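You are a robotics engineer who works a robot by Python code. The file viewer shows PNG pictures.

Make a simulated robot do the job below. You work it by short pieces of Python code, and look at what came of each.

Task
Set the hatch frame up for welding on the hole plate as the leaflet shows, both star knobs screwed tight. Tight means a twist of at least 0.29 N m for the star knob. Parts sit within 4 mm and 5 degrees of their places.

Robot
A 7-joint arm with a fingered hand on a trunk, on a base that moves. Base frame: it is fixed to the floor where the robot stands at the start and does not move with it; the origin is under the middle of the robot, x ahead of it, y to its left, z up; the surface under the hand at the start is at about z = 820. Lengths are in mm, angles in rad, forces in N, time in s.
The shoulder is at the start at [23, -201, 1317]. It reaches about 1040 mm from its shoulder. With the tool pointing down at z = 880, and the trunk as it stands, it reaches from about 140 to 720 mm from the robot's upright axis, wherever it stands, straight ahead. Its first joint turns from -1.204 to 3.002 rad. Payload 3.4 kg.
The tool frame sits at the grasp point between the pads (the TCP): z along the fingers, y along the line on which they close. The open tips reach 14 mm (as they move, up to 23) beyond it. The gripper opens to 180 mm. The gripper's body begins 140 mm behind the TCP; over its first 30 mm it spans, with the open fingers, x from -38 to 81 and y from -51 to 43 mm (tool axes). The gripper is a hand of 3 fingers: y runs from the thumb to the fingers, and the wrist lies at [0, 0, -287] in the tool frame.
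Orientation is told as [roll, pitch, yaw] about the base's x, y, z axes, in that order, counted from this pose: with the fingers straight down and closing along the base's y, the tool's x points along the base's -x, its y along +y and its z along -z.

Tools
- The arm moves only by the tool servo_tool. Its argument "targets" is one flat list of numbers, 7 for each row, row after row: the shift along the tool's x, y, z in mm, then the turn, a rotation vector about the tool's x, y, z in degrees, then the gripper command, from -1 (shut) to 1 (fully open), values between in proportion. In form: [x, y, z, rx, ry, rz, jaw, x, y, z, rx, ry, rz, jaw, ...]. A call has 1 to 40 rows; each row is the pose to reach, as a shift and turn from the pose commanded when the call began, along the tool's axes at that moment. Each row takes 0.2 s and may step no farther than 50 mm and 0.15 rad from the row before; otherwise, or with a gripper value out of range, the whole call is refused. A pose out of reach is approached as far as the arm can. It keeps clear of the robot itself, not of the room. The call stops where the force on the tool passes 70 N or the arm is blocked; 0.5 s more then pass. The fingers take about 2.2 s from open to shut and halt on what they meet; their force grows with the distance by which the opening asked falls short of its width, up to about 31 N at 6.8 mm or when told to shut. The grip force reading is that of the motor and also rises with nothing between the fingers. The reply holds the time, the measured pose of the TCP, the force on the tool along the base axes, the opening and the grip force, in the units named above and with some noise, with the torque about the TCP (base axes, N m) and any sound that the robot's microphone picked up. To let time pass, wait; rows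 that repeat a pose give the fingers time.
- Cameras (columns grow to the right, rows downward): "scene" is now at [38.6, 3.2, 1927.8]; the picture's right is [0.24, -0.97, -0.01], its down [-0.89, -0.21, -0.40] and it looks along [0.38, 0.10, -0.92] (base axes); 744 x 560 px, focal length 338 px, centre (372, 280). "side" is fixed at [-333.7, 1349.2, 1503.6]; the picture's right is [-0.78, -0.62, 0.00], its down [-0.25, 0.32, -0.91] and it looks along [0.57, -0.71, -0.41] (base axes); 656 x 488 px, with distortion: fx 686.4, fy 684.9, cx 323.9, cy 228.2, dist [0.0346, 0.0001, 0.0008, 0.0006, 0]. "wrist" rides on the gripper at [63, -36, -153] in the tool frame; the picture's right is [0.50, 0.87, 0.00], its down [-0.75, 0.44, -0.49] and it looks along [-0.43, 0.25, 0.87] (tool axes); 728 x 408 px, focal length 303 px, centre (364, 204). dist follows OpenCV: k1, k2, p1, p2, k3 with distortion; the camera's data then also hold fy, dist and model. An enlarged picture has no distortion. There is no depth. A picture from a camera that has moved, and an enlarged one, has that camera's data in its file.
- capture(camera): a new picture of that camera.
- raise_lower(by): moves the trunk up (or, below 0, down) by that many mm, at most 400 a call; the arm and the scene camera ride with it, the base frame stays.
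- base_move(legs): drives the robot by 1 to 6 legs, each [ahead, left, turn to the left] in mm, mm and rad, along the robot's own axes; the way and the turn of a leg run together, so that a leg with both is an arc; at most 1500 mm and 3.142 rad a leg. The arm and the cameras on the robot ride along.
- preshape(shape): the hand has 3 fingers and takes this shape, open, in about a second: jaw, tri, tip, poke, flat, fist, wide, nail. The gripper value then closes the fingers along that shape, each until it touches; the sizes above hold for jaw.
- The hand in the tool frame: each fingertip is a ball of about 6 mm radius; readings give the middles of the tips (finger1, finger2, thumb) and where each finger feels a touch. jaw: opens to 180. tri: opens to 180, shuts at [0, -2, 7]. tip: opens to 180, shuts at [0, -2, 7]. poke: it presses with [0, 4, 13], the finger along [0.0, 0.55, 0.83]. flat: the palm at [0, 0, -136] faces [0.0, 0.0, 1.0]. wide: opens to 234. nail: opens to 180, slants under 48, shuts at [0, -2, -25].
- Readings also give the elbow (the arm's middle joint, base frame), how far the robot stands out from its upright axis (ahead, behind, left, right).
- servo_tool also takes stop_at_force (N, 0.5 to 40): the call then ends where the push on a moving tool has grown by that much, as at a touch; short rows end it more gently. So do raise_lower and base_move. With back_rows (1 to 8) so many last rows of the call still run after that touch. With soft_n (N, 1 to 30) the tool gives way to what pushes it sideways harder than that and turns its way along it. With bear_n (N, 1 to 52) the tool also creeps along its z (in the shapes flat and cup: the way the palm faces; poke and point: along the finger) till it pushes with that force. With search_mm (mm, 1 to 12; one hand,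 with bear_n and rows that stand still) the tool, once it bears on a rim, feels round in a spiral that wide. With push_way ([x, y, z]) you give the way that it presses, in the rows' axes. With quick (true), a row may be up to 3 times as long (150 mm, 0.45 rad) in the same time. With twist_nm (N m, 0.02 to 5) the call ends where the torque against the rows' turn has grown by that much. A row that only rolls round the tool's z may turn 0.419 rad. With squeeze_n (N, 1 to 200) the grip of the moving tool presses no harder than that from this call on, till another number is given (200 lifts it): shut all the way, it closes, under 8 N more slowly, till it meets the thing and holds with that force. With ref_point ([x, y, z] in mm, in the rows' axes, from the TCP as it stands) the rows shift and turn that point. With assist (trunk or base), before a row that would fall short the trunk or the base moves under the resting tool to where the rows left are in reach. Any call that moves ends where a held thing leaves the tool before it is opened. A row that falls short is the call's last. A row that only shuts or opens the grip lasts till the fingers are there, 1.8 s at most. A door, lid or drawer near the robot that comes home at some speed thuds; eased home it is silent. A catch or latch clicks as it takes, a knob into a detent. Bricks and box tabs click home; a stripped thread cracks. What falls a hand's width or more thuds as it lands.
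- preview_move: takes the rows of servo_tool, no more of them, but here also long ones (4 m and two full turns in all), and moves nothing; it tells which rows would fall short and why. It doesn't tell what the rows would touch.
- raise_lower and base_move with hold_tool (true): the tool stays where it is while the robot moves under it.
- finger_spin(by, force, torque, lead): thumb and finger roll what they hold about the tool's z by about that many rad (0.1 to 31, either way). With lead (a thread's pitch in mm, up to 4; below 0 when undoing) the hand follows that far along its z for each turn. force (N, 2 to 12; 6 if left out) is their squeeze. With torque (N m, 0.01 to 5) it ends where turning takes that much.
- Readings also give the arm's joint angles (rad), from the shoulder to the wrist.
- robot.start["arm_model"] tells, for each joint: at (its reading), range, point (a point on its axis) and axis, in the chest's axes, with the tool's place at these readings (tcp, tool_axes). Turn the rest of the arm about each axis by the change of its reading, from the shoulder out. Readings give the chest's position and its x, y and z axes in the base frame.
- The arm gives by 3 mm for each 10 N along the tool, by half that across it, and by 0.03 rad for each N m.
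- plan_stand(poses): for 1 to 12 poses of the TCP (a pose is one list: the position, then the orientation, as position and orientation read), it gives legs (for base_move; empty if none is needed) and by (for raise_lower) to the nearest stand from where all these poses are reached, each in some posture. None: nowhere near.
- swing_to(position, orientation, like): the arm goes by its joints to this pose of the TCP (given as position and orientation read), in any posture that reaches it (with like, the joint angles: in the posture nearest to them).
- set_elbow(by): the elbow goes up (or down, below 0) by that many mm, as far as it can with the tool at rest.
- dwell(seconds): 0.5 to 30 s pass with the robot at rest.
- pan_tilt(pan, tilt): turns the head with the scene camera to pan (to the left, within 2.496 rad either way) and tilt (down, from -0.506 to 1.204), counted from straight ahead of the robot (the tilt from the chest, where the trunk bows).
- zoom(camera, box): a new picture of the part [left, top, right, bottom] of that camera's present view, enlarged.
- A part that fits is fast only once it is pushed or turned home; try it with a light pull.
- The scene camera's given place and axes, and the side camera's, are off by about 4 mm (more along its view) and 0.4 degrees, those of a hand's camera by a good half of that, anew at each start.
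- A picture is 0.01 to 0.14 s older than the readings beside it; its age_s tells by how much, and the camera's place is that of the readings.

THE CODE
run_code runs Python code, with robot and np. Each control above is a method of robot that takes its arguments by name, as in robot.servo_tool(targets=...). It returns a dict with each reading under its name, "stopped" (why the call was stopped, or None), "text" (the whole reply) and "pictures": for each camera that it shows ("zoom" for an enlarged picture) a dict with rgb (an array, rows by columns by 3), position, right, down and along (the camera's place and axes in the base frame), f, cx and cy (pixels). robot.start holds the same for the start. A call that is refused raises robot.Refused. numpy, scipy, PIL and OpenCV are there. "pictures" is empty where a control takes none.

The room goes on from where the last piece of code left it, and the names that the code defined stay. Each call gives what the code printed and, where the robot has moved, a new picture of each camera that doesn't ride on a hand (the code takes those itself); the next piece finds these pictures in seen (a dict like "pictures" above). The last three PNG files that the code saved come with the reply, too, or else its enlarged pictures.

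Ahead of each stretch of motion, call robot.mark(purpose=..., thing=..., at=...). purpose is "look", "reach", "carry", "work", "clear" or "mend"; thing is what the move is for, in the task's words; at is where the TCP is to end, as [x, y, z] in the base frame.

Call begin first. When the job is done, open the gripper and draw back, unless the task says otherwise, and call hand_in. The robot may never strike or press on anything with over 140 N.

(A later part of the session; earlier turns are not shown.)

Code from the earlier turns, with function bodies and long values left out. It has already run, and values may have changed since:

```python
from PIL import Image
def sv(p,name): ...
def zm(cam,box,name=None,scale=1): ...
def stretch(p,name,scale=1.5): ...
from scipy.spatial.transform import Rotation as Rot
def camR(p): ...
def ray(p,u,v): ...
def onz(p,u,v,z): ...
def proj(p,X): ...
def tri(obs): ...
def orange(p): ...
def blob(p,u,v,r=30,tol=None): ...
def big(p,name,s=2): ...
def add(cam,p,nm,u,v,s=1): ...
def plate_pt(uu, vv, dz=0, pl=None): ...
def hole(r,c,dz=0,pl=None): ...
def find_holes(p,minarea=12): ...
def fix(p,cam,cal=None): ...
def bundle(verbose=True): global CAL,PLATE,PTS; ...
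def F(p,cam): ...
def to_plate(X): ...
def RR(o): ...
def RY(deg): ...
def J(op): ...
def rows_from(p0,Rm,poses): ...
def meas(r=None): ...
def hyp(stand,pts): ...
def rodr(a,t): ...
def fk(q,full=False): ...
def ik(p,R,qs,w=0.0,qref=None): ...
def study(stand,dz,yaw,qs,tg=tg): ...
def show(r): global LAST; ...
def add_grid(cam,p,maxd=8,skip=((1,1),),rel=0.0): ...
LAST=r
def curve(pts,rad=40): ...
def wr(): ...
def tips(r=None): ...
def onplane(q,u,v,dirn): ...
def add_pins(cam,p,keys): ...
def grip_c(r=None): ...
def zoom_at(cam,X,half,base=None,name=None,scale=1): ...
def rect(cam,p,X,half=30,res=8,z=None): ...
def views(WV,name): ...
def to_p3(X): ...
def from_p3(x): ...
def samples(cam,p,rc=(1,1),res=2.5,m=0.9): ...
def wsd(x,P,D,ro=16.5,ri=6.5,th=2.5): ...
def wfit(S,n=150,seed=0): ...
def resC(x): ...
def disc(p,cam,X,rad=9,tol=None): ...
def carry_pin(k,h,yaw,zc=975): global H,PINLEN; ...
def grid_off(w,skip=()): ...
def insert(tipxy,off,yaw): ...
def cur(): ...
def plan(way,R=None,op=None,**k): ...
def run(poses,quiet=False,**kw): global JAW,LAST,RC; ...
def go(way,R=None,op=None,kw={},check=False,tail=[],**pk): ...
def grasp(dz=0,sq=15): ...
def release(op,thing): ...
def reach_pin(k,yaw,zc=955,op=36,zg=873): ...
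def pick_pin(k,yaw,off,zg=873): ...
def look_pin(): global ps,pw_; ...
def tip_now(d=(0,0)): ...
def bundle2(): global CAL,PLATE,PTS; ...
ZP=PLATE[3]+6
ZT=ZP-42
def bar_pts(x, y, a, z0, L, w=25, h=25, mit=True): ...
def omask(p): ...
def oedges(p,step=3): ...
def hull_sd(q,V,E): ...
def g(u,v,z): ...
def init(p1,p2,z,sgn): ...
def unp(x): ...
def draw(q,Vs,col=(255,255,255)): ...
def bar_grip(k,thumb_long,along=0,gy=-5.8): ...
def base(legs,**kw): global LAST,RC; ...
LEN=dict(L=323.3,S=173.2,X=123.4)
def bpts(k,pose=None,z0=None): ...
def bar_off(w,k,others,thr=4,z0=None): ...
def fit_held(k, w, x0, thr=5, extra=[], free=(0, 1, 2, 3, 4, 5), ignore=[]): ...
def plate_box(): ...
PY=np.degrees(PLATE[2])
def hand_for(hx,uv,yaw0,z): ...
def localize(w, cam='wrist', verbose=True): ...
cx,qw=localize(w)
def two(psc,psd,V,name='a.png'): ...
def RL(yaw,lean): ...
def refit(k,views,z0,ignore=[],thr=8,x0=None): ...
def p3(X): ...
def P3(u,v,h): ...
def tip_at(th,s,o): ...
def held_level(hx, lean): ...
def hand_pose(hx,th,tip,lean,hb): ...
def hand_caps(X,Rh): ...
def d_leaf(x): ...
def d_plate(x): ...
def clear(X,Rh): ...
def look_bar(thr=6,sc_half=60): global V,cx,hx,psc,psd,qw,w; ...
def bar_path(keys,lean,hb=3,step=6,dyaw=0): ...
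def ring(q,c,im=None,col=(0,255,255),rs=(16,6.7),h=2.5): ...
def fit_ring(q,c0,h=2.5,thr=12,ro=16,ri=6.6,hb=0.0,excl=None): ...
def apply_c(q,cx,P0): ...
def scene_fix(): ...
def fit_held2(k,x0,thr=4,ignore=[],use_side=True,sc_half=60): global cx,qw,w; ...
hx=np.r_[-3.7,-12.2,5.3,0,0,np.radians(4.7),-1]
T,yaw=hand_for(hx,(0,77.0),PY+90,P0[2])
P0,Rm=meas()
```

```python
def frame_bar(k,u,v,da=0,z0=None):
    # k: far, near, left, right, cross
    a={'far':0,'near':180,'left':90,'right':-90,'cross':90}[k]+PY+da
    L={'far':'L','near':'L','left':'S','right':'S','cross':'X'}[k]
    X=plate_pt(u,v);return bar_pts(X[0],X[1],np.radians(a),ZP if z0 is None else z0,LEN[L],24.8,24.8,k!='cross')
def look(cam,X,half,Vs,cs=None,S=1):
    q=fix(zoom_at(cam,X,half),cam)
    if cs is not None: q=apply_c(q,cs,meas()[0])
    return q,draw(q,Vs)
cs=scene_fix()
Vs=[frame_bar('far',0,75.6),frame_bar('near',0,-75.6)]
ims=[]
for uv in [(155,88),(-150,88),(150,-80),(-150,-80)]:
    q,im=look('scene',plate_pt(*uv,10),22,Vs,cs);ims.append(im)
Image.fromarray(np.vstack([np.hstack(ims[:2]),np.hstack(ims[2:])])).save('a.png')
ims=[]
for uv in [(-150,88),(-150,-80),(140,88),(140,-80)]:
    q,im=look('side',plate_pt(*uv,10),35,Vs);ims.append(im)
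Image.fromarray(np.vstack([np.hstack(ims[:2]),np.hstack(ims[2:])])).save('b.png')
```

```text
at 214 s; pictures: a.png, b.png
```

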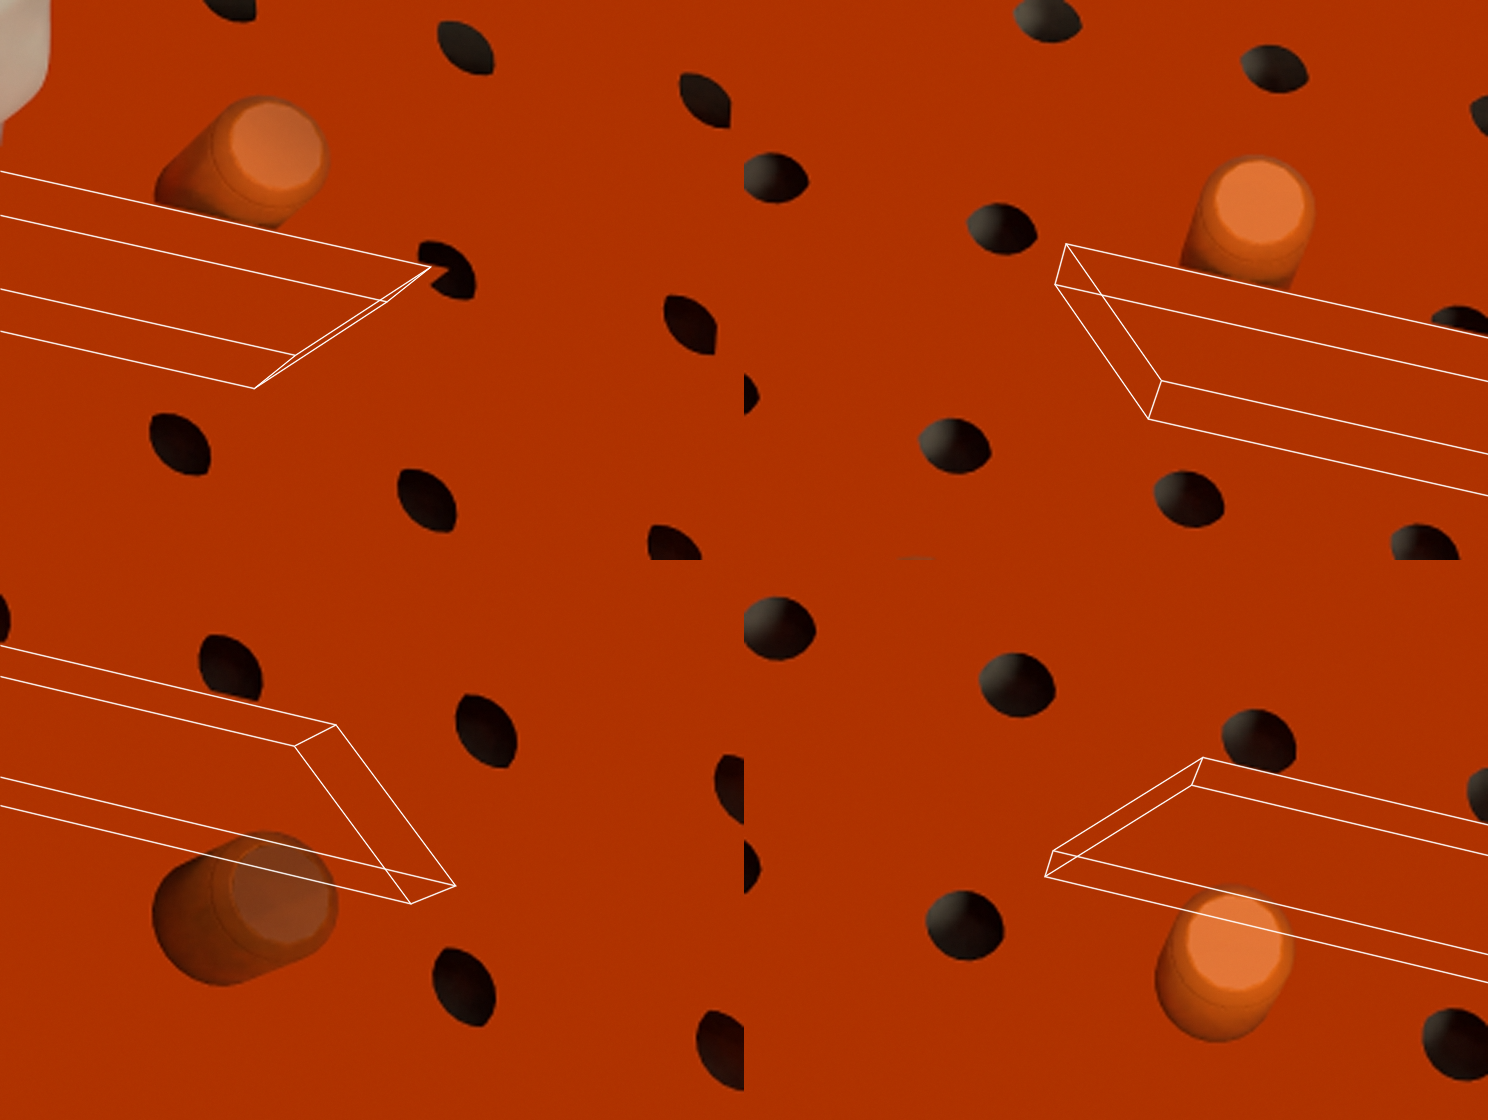

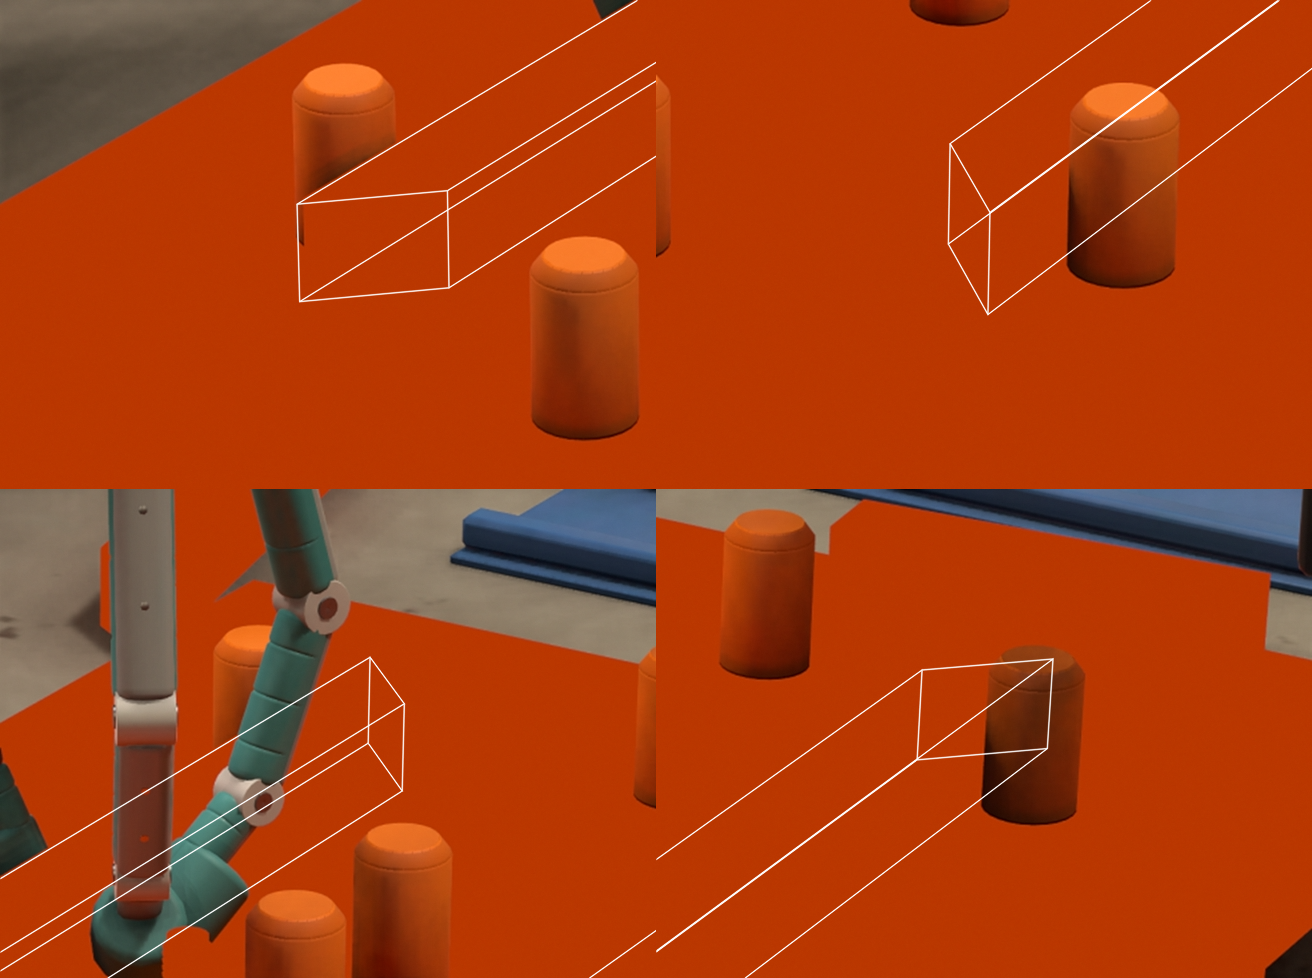

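```python
UU=plate_pt(1,0)-plate_pt(0,0);VV=plate_pt(0,1)-plate_pt(0,0)
P0,Rm=cur();T=P0-3.0*UU+0.6*VV
robot.mark(purpose='carry',thing='long bar',at=[float(v) for v in T])
r=go([T],vmax=1.5,acc=2)
cs=scene_fix();ims=[]
for uv in [(155,88),(-150,88)]:
    q,im=look('scene',plate_pt(*uv,10),22,Vs,cs);ims.append(im)
Image.fromarray(np.hstack(ims[:2])).save('a.png')
q,im=look('side',plate_pt(-150,88,10),25,Vs);Image.fromarray(im).resize((1312,976),Image.LANCZOS).save('b.png')
```

```text
t 215.1 pos [570.2 194.6 879.2] ori [  0.17   0.17 101.13] F [-4.5, -3.2, -1.4] T [-0.04, 0.13, -0.05] op 25.8 gf 31.0 stop None
at 215 s; pictures: scene, side, a.png, b.png
```

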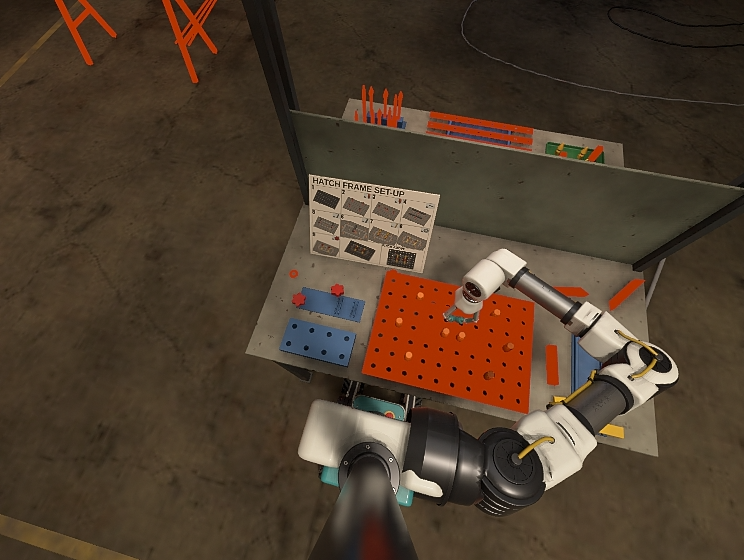

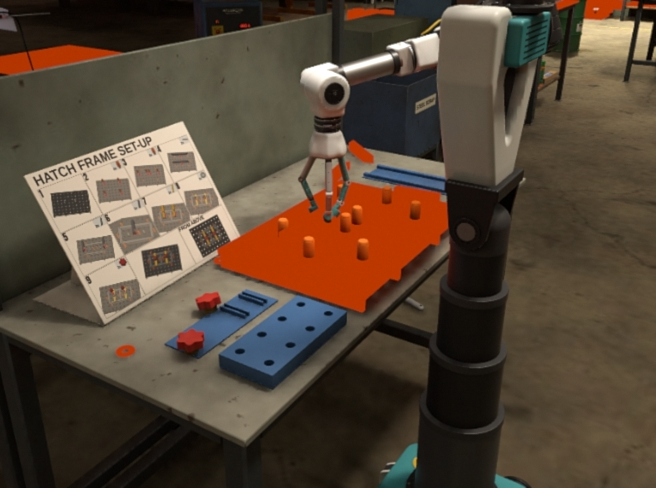

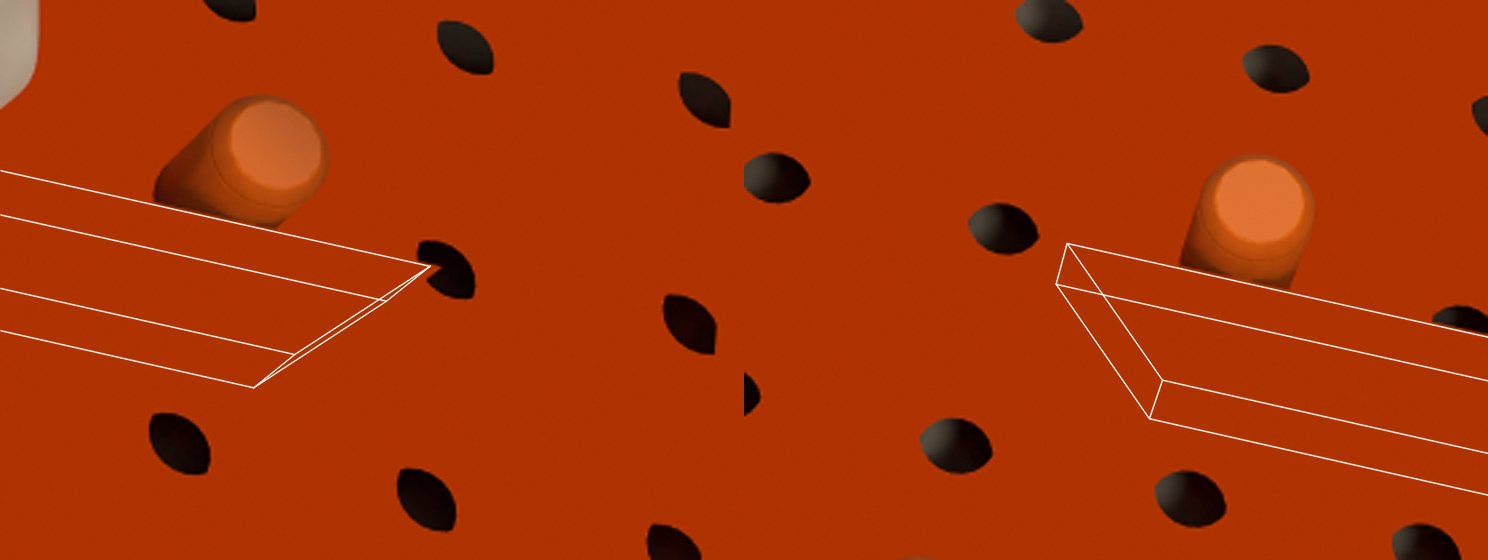

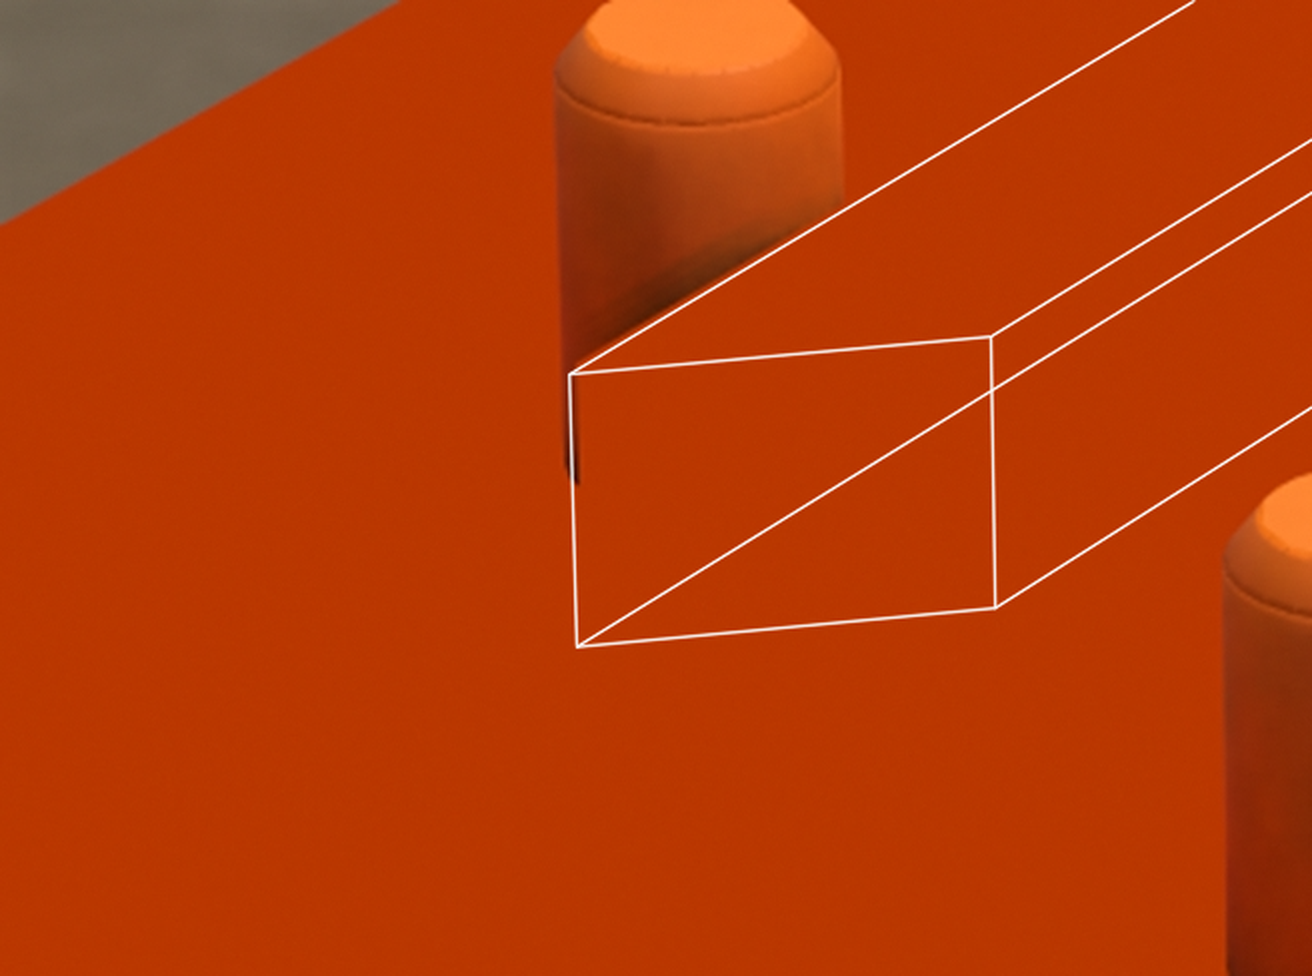

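```python
P0,Rm=cur();T=P0-1.8*UU-0.3*VV
r=go([T],vmax=1.5,acc=2)
cs=scene_fix();ims=[]
for uv in [(155,88),(-150,88)]:
    q,im=look('scene',plate_pt(*uv,10),22,Vs,cs);ims.append(im)
Image.fromarray(np.hstack(ims[:2])).save('a.png')
q,im=look('side',plate_pt(-150,88,10),25,Vs);Image.fromarray(im).resize((1312,976),Image.LANCZOS).save('b.png')
```

```text
t 215.9 pos [570.7 194.8 879.7] ori [  0.29   0.17 101.13] F [-5.0, -3.6, -1.9] T [-0.02, 0.16, -0.03] op 25.9 gf 31.3 stop None
at 216 s; pictures: scene, side, a.png, b.png
```

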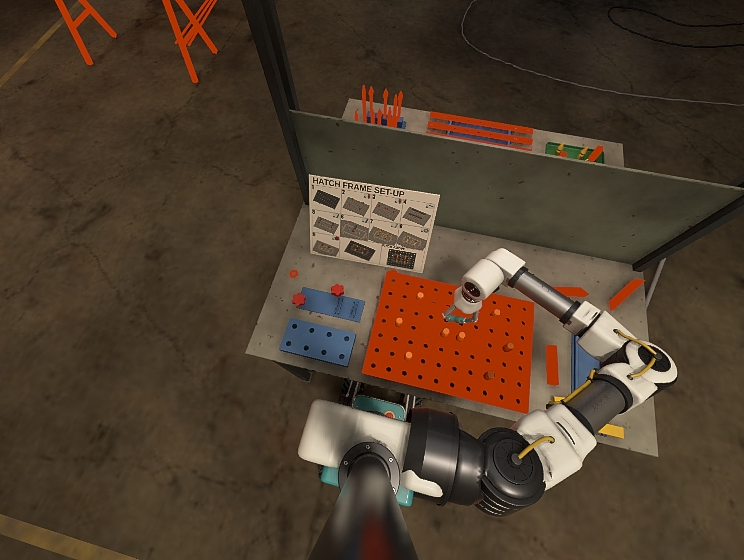

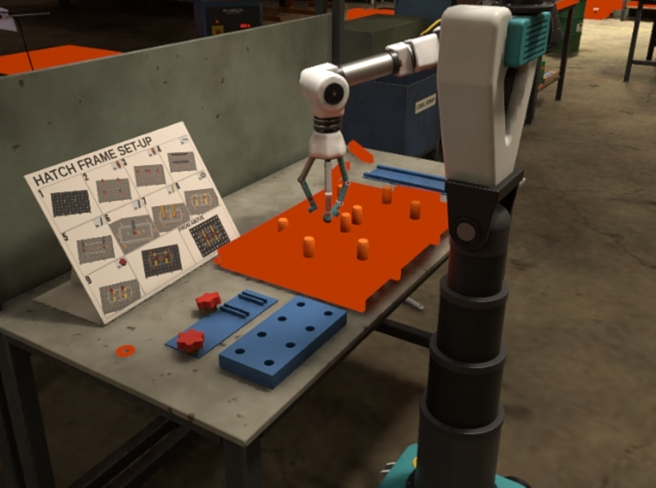

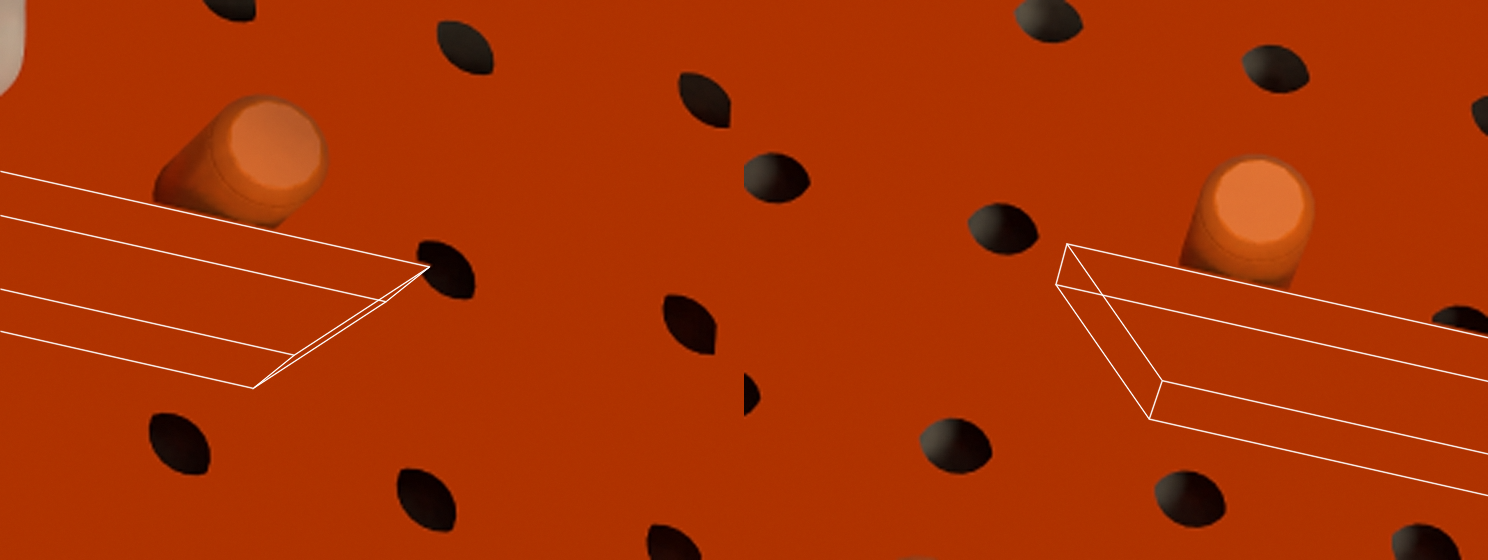

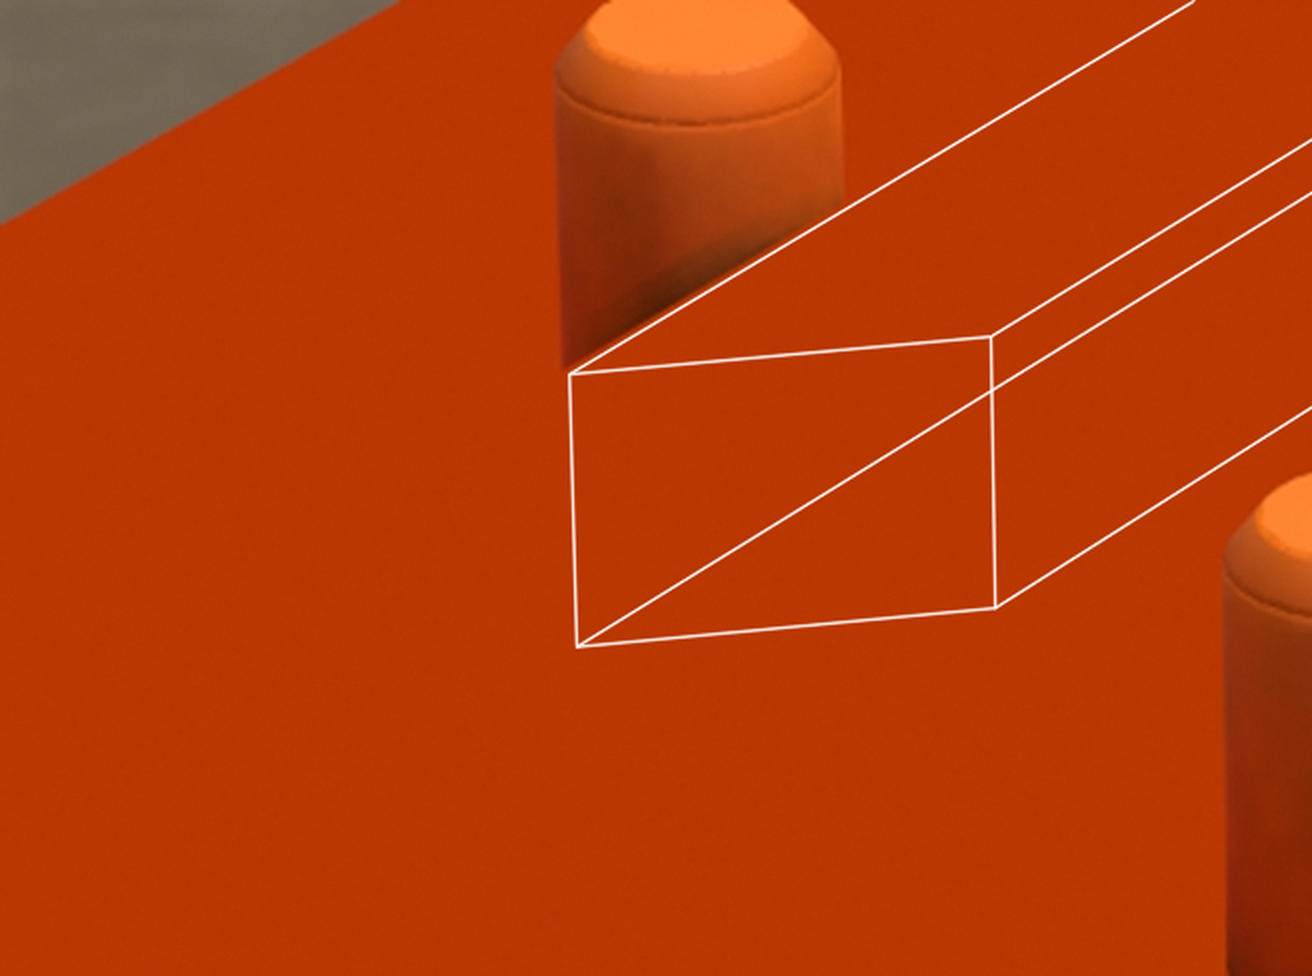

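```python
G,gyaw=bar_grip('S1',True,along=-25,gy=-7);gyaw=(gyaw+180)%360-180;print(G,gyaw)
q0=np.array(LAST['joint angles'])
release(58,'long bar');print(LAST['fingertips'])
P0,Rm=cur();H=G+[0,0,ZT+80]
robot.mark(purpose='reach',thing='short bar',at=[float(G[0]),float(G[1]),ZT+21])
poses=plan([[P0[0],P0[1],962],[H[0],H[1],962],H],RY(gyaw),54,turn=(0.1,0.95),jawspan=(0.3,0.6),rad=35)
print(len(poses),np.degrees(Rot.from_matrix(Rm.T@RY(gyaw)).as_rotvec()))
print(robot.preview_move(targets=rows_from(P0,Rm,poses))['text'])
```

```text
[ 798.33 -112.63    0.  ] -72.16311856982486
t 219.0 pos [570.6 195.2 879.5] ori [  0.29   0.06 101.13] F [0.8, 0.5, 0.0] T [0.0, 0.01, -0.01] op 58.0 gf 0.0 stop None
[[31.0, 17.5, 6.7], [-29.5, 18.9, 7.0], [-0.2, -34.8, 6.4]]
34 [ -0.05  -0.11 173.05]
every row is in reach
fingertips at the last pose, as now bent (base frame): [[807.0, -77.0, 891.0], [825.0, -135.0, 891.0], [766.0, -122.0, 891.0]]
at 219 s; pictures: scene, side
```

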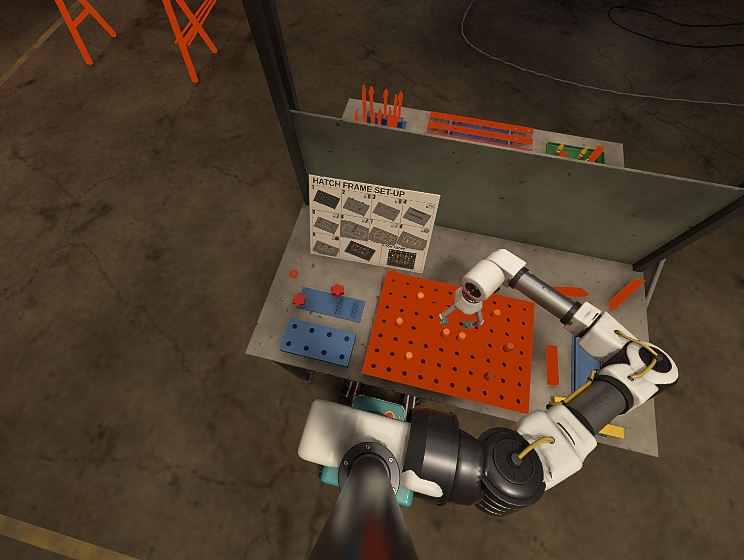

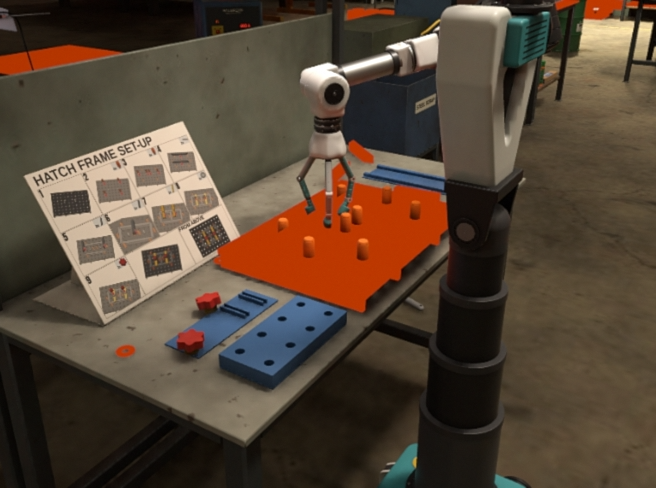

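```python
r=run(poses);print(r['joint angles'],r['elbow'])
w=wr();q=fix(w,'wrist')
d=bar_off(w,'S1',[])
Image.fromarray(draw(q,[bpts('S1'),bpts('S2')])).resize((1456,816),Image.LANCZOS).save('a.png')
cs=scene_fix();ims=[]
for uv in [(155,88),(-150,88)]:
    q_,im=look('scene',plate_pt(*uv,10),22,Vs,cs);ims.append(im)
Image.fromarray(np.hstack(ims[:2])).save('b.png')
```

```text
t 226.1 pos [ 799.9 -111.5  896.7] ori [  0.23   0.23 -72.08] F [0.3, -0.7, 0.1] T [0.01, -0.01, 0.0] op 54.4 gf 0.1 stop None
[1.236, 0.916, -1.326, 0.787, -1.696, 1.4, 2.786] [445.2, -126.7, 1252.9]
  bar offset [-1.32 -0.52] -0.08 514 0.42
at 226 s; pictures: scene, side, a.png, b.png
```

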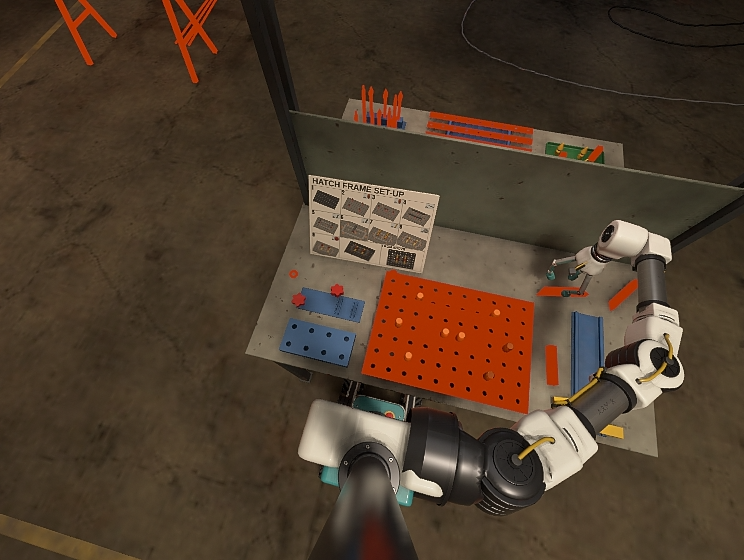

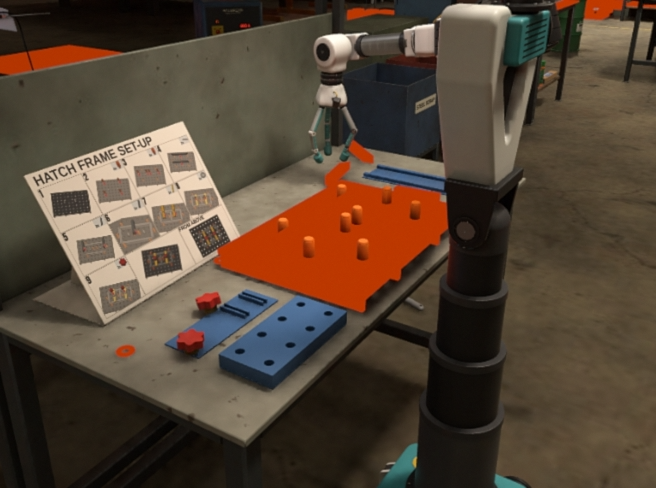

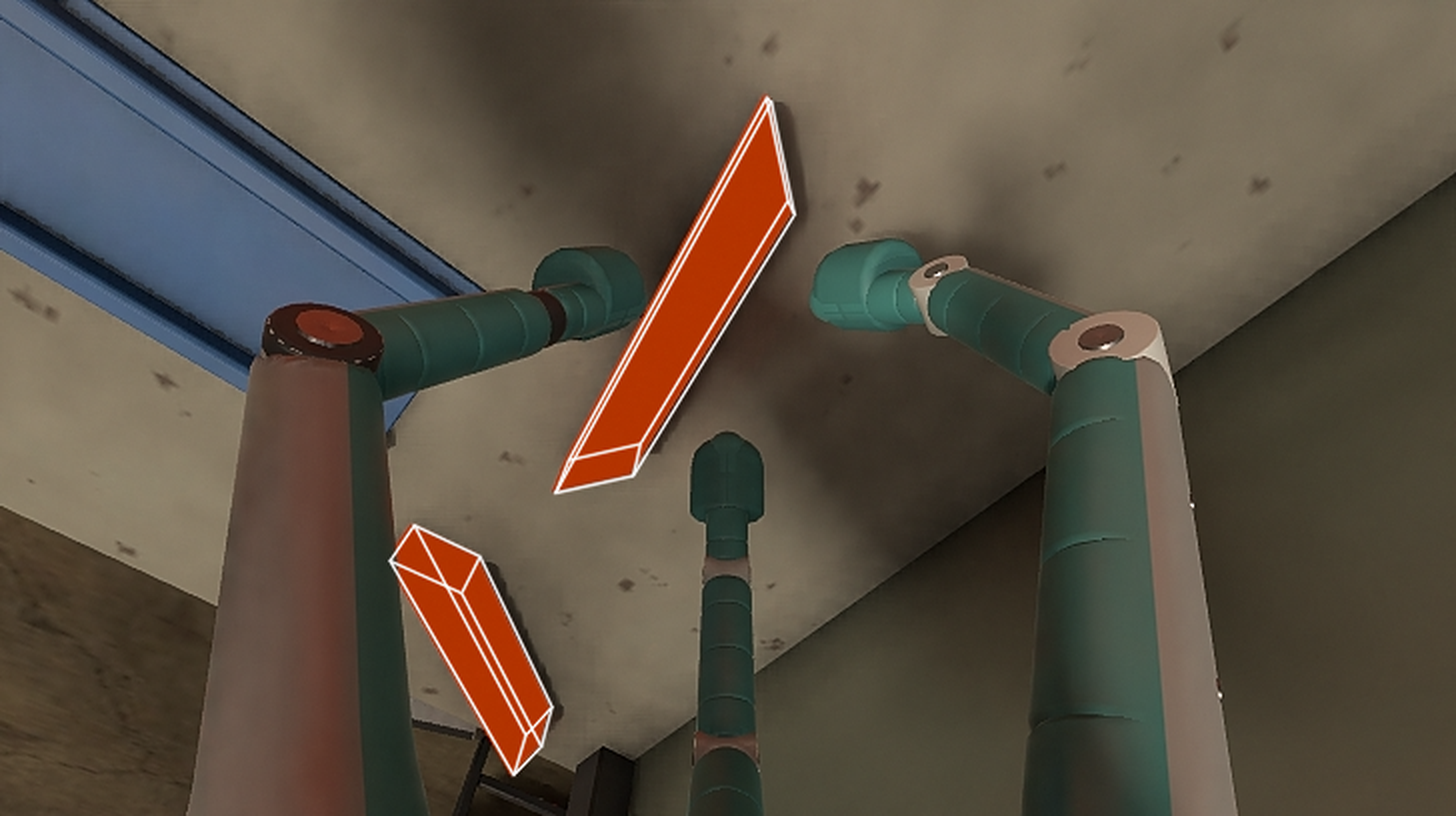

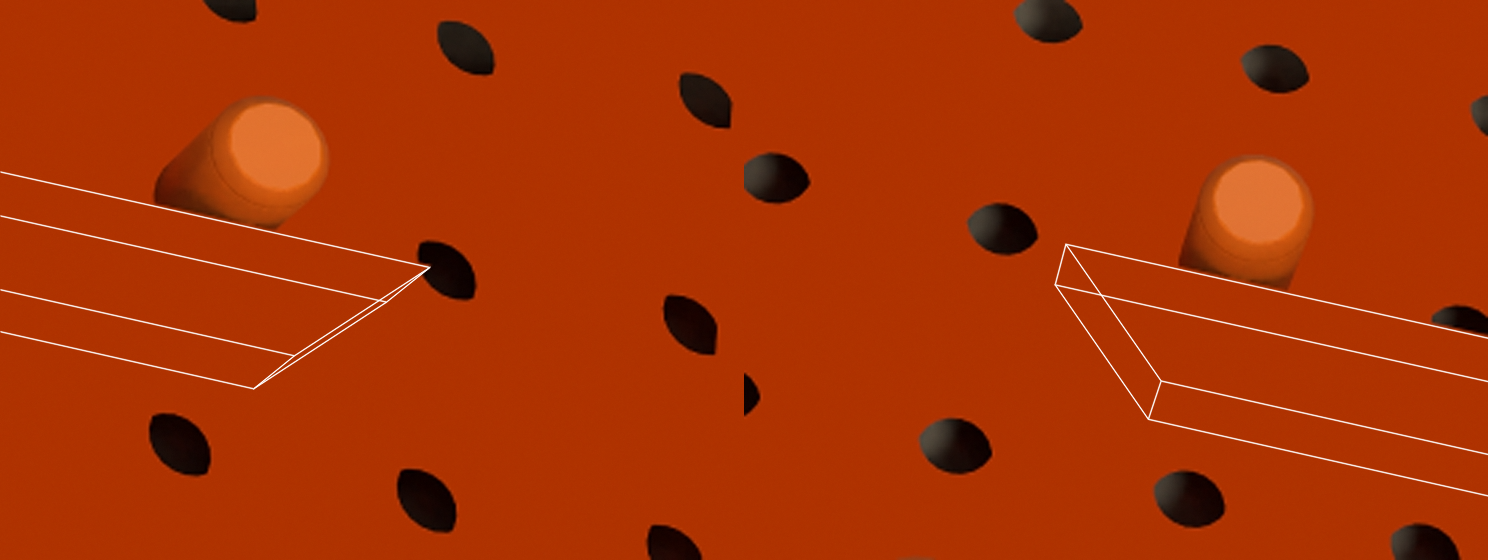

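```python
T=G+[d[0],d[1],ZT+21]
r=go([T],RY(gyaw),kw=dict(stop_at_force=10),vmax=5,acc=3)
r=grasp(sq=200);print(r['fingertips'])
w=wr();hx,V=fit_held('S1',w,np.r_[-25,-10,8.6,0,0,0,-1])
Image.fromarray(draw(fix(w,'wrist'),[V])).resize((1456,816),Image.LANCZOS).save('a.png')
```

```text
t 230.1 pos [ 795.8 -113.8  839.8] ori [  0.23   0.23 -72.08] F [0.1, -0.1, 0.4] T [0.03, 0.0, 0.01] op 54.4 gf 0.0 stop None
t 231.6 pos [ 795.8 -113.7  839.6] ori [  0.23   0.23 -72.08] F [-0.7, -0.5, -0.7] T [-0.02, -0.02, 0.0] op 30.5 gf 30.9 stop None
  touch [[10.0, 6.3, 5.3], [-11.1, 6.2, 4.8], [0.1, -18.7, 7.2]] gc [ 0.65 -4.67]
[[10.7, 10.3, 4.5], [-10.5, 9.5, 5.0], [0.1, -22.7, 7.0]]
  held [-25.01  -5.89  11.13] [-0.69 -0.27 -0.18] [571] 0.25
at 232 s; pictures: scene, side, a.png
```

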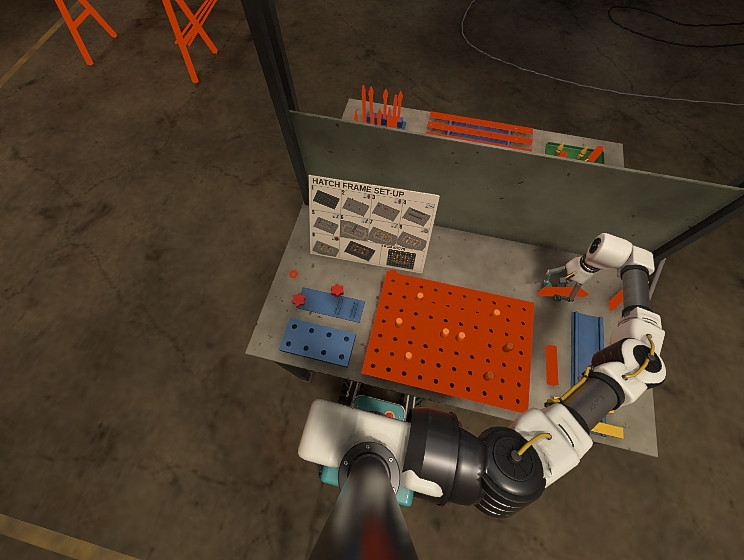

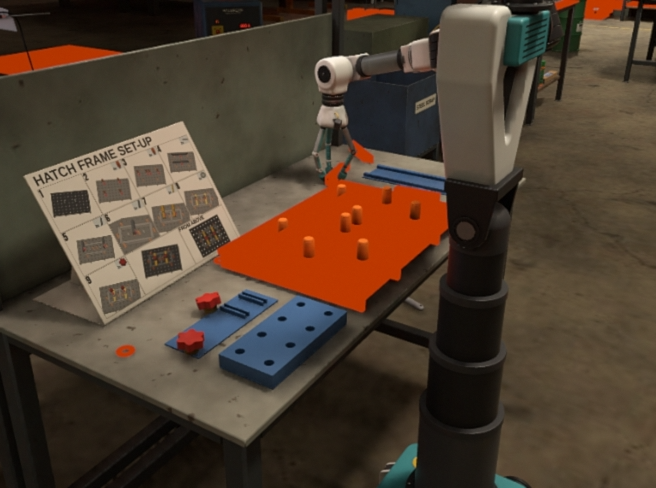

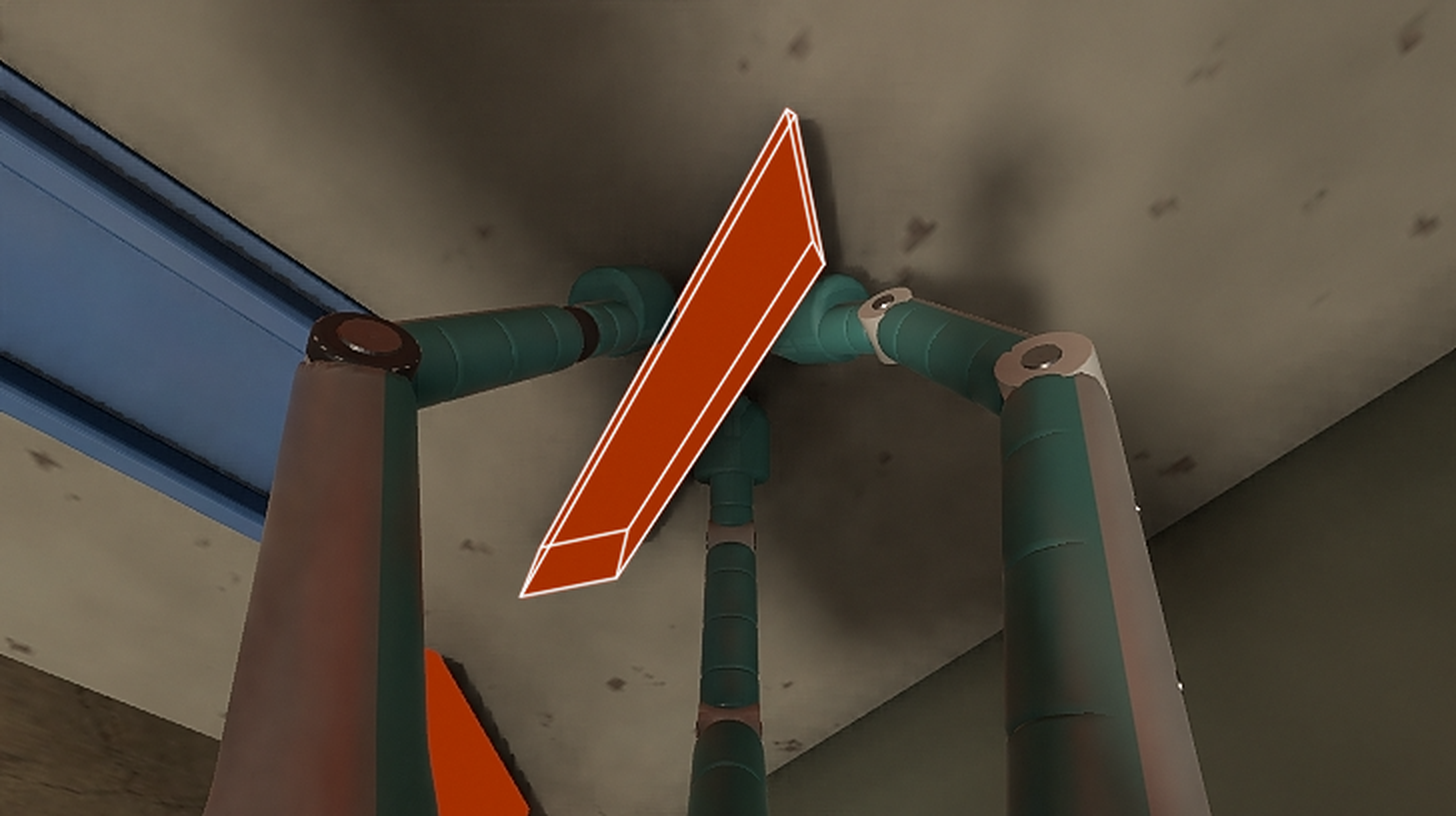

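```python
P0,Rm=cur();TR,yR=hand_for(hx,(150.2,0),PY,880)
robot.mark(purpose='carry',thing='short bar',at=[float(v) for v in TR])
M=np.array([P0[0]-45,P0[1]+10,950])
r=go([[P0[0],P0[1],915],M],RY(gyaw+15),turn=(0.5,1),rad=40,vmax=30,acc=8)
w=wr();hx,V=fit_held('S1',w,hx,thr=7);print(r['fingertips'])
Image.fromarray(draw(fix(w,'wrist'),[V])).resize((1456,816),Image.LANCZOS).save('a.png')
```

```text
t 233.7 pos [ 750.7 -105.6  949.7] ori [ -0.06   0.   -57.18] F [0.7, 0.5, -2.1] T [0.06, -0.03, -0.05] op 28.3 gf 30.6 stop None
  held [-23.82  -4.62  10.47] [-2.73  5.28  1.36] [510] 0.25
[[3.0, 10.7, 3.3], [-4.2, 10.5, 3.2], [-0.4, -20.8, 6.0]]
at 234 s; pictures: scene, side, a.png
```

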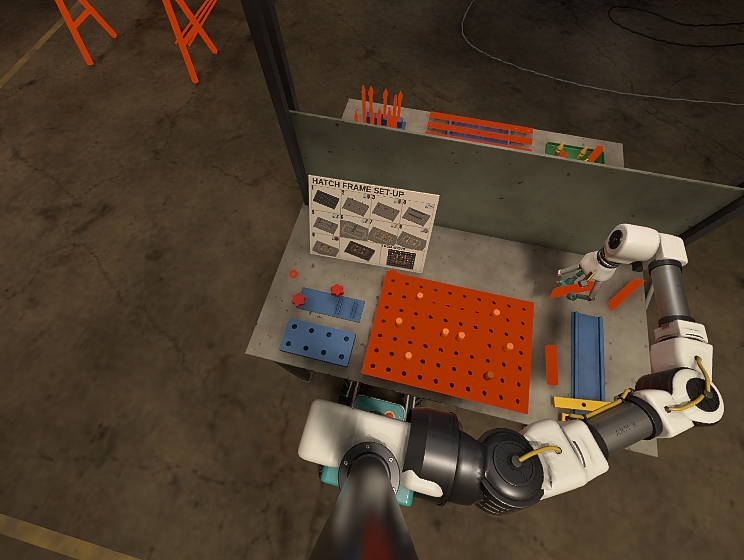

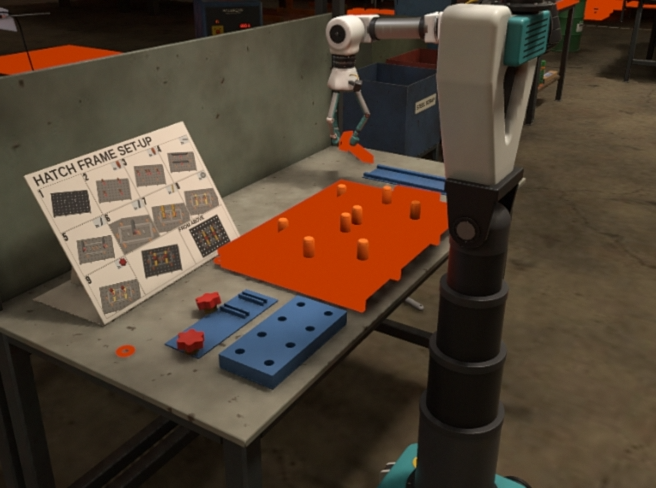

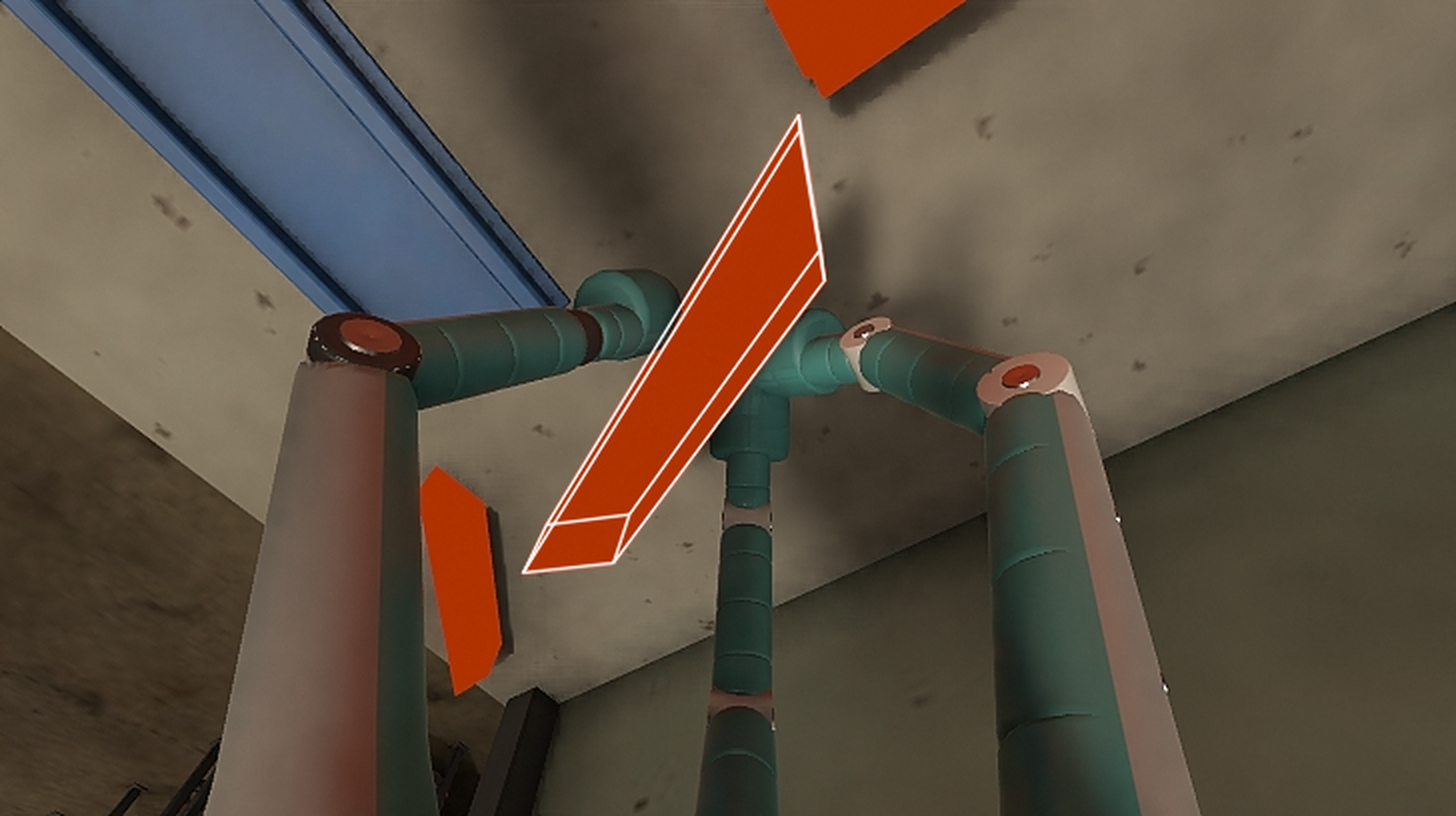

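```python
hx1=hx.copy()
TR,yR=hand_for(hx,(150.2,0),PY,950)
P0,Rm=cur();mid=(P0+TR)/2;mid[2]=968
r=go([mid,TR],RY(yR),rad=120,vmax=44,acc=14,turn=(0,0.9));print(r['fingertips'],r['joint angles'])
x0=hx.copy();x0[4]=np.radians(8)
hx2=fit_held2('S1',x0,thr=6,sc_half=45)
```

```text
t 237.5 pos [498.4  43.8 949.7] ori [-0.11 -0.06  7.28] F [-0.1, -0.2, -1.9] T [0.03, 0.05, 0.0] op 28.3 gf 30.9 stop None
[[3.0, 10.7, 3.3], [-4.2, 10.5, 3.2], [-0.4, -20.8, 6.0]] [1.11, 1.426, -1.335, 2.159, -1.759, 1.422, 2.283]
  localize 15 [-1.21  0.93 -0.24] [ 0.    0.01 -0.01] res px 0.09
  held [-21.6   -4.77   9.73] [-5.52  6.66 -0.84] [23, 80, 359] 0.44
at 237 s; pictures: scene, side, a.png, b.png
```

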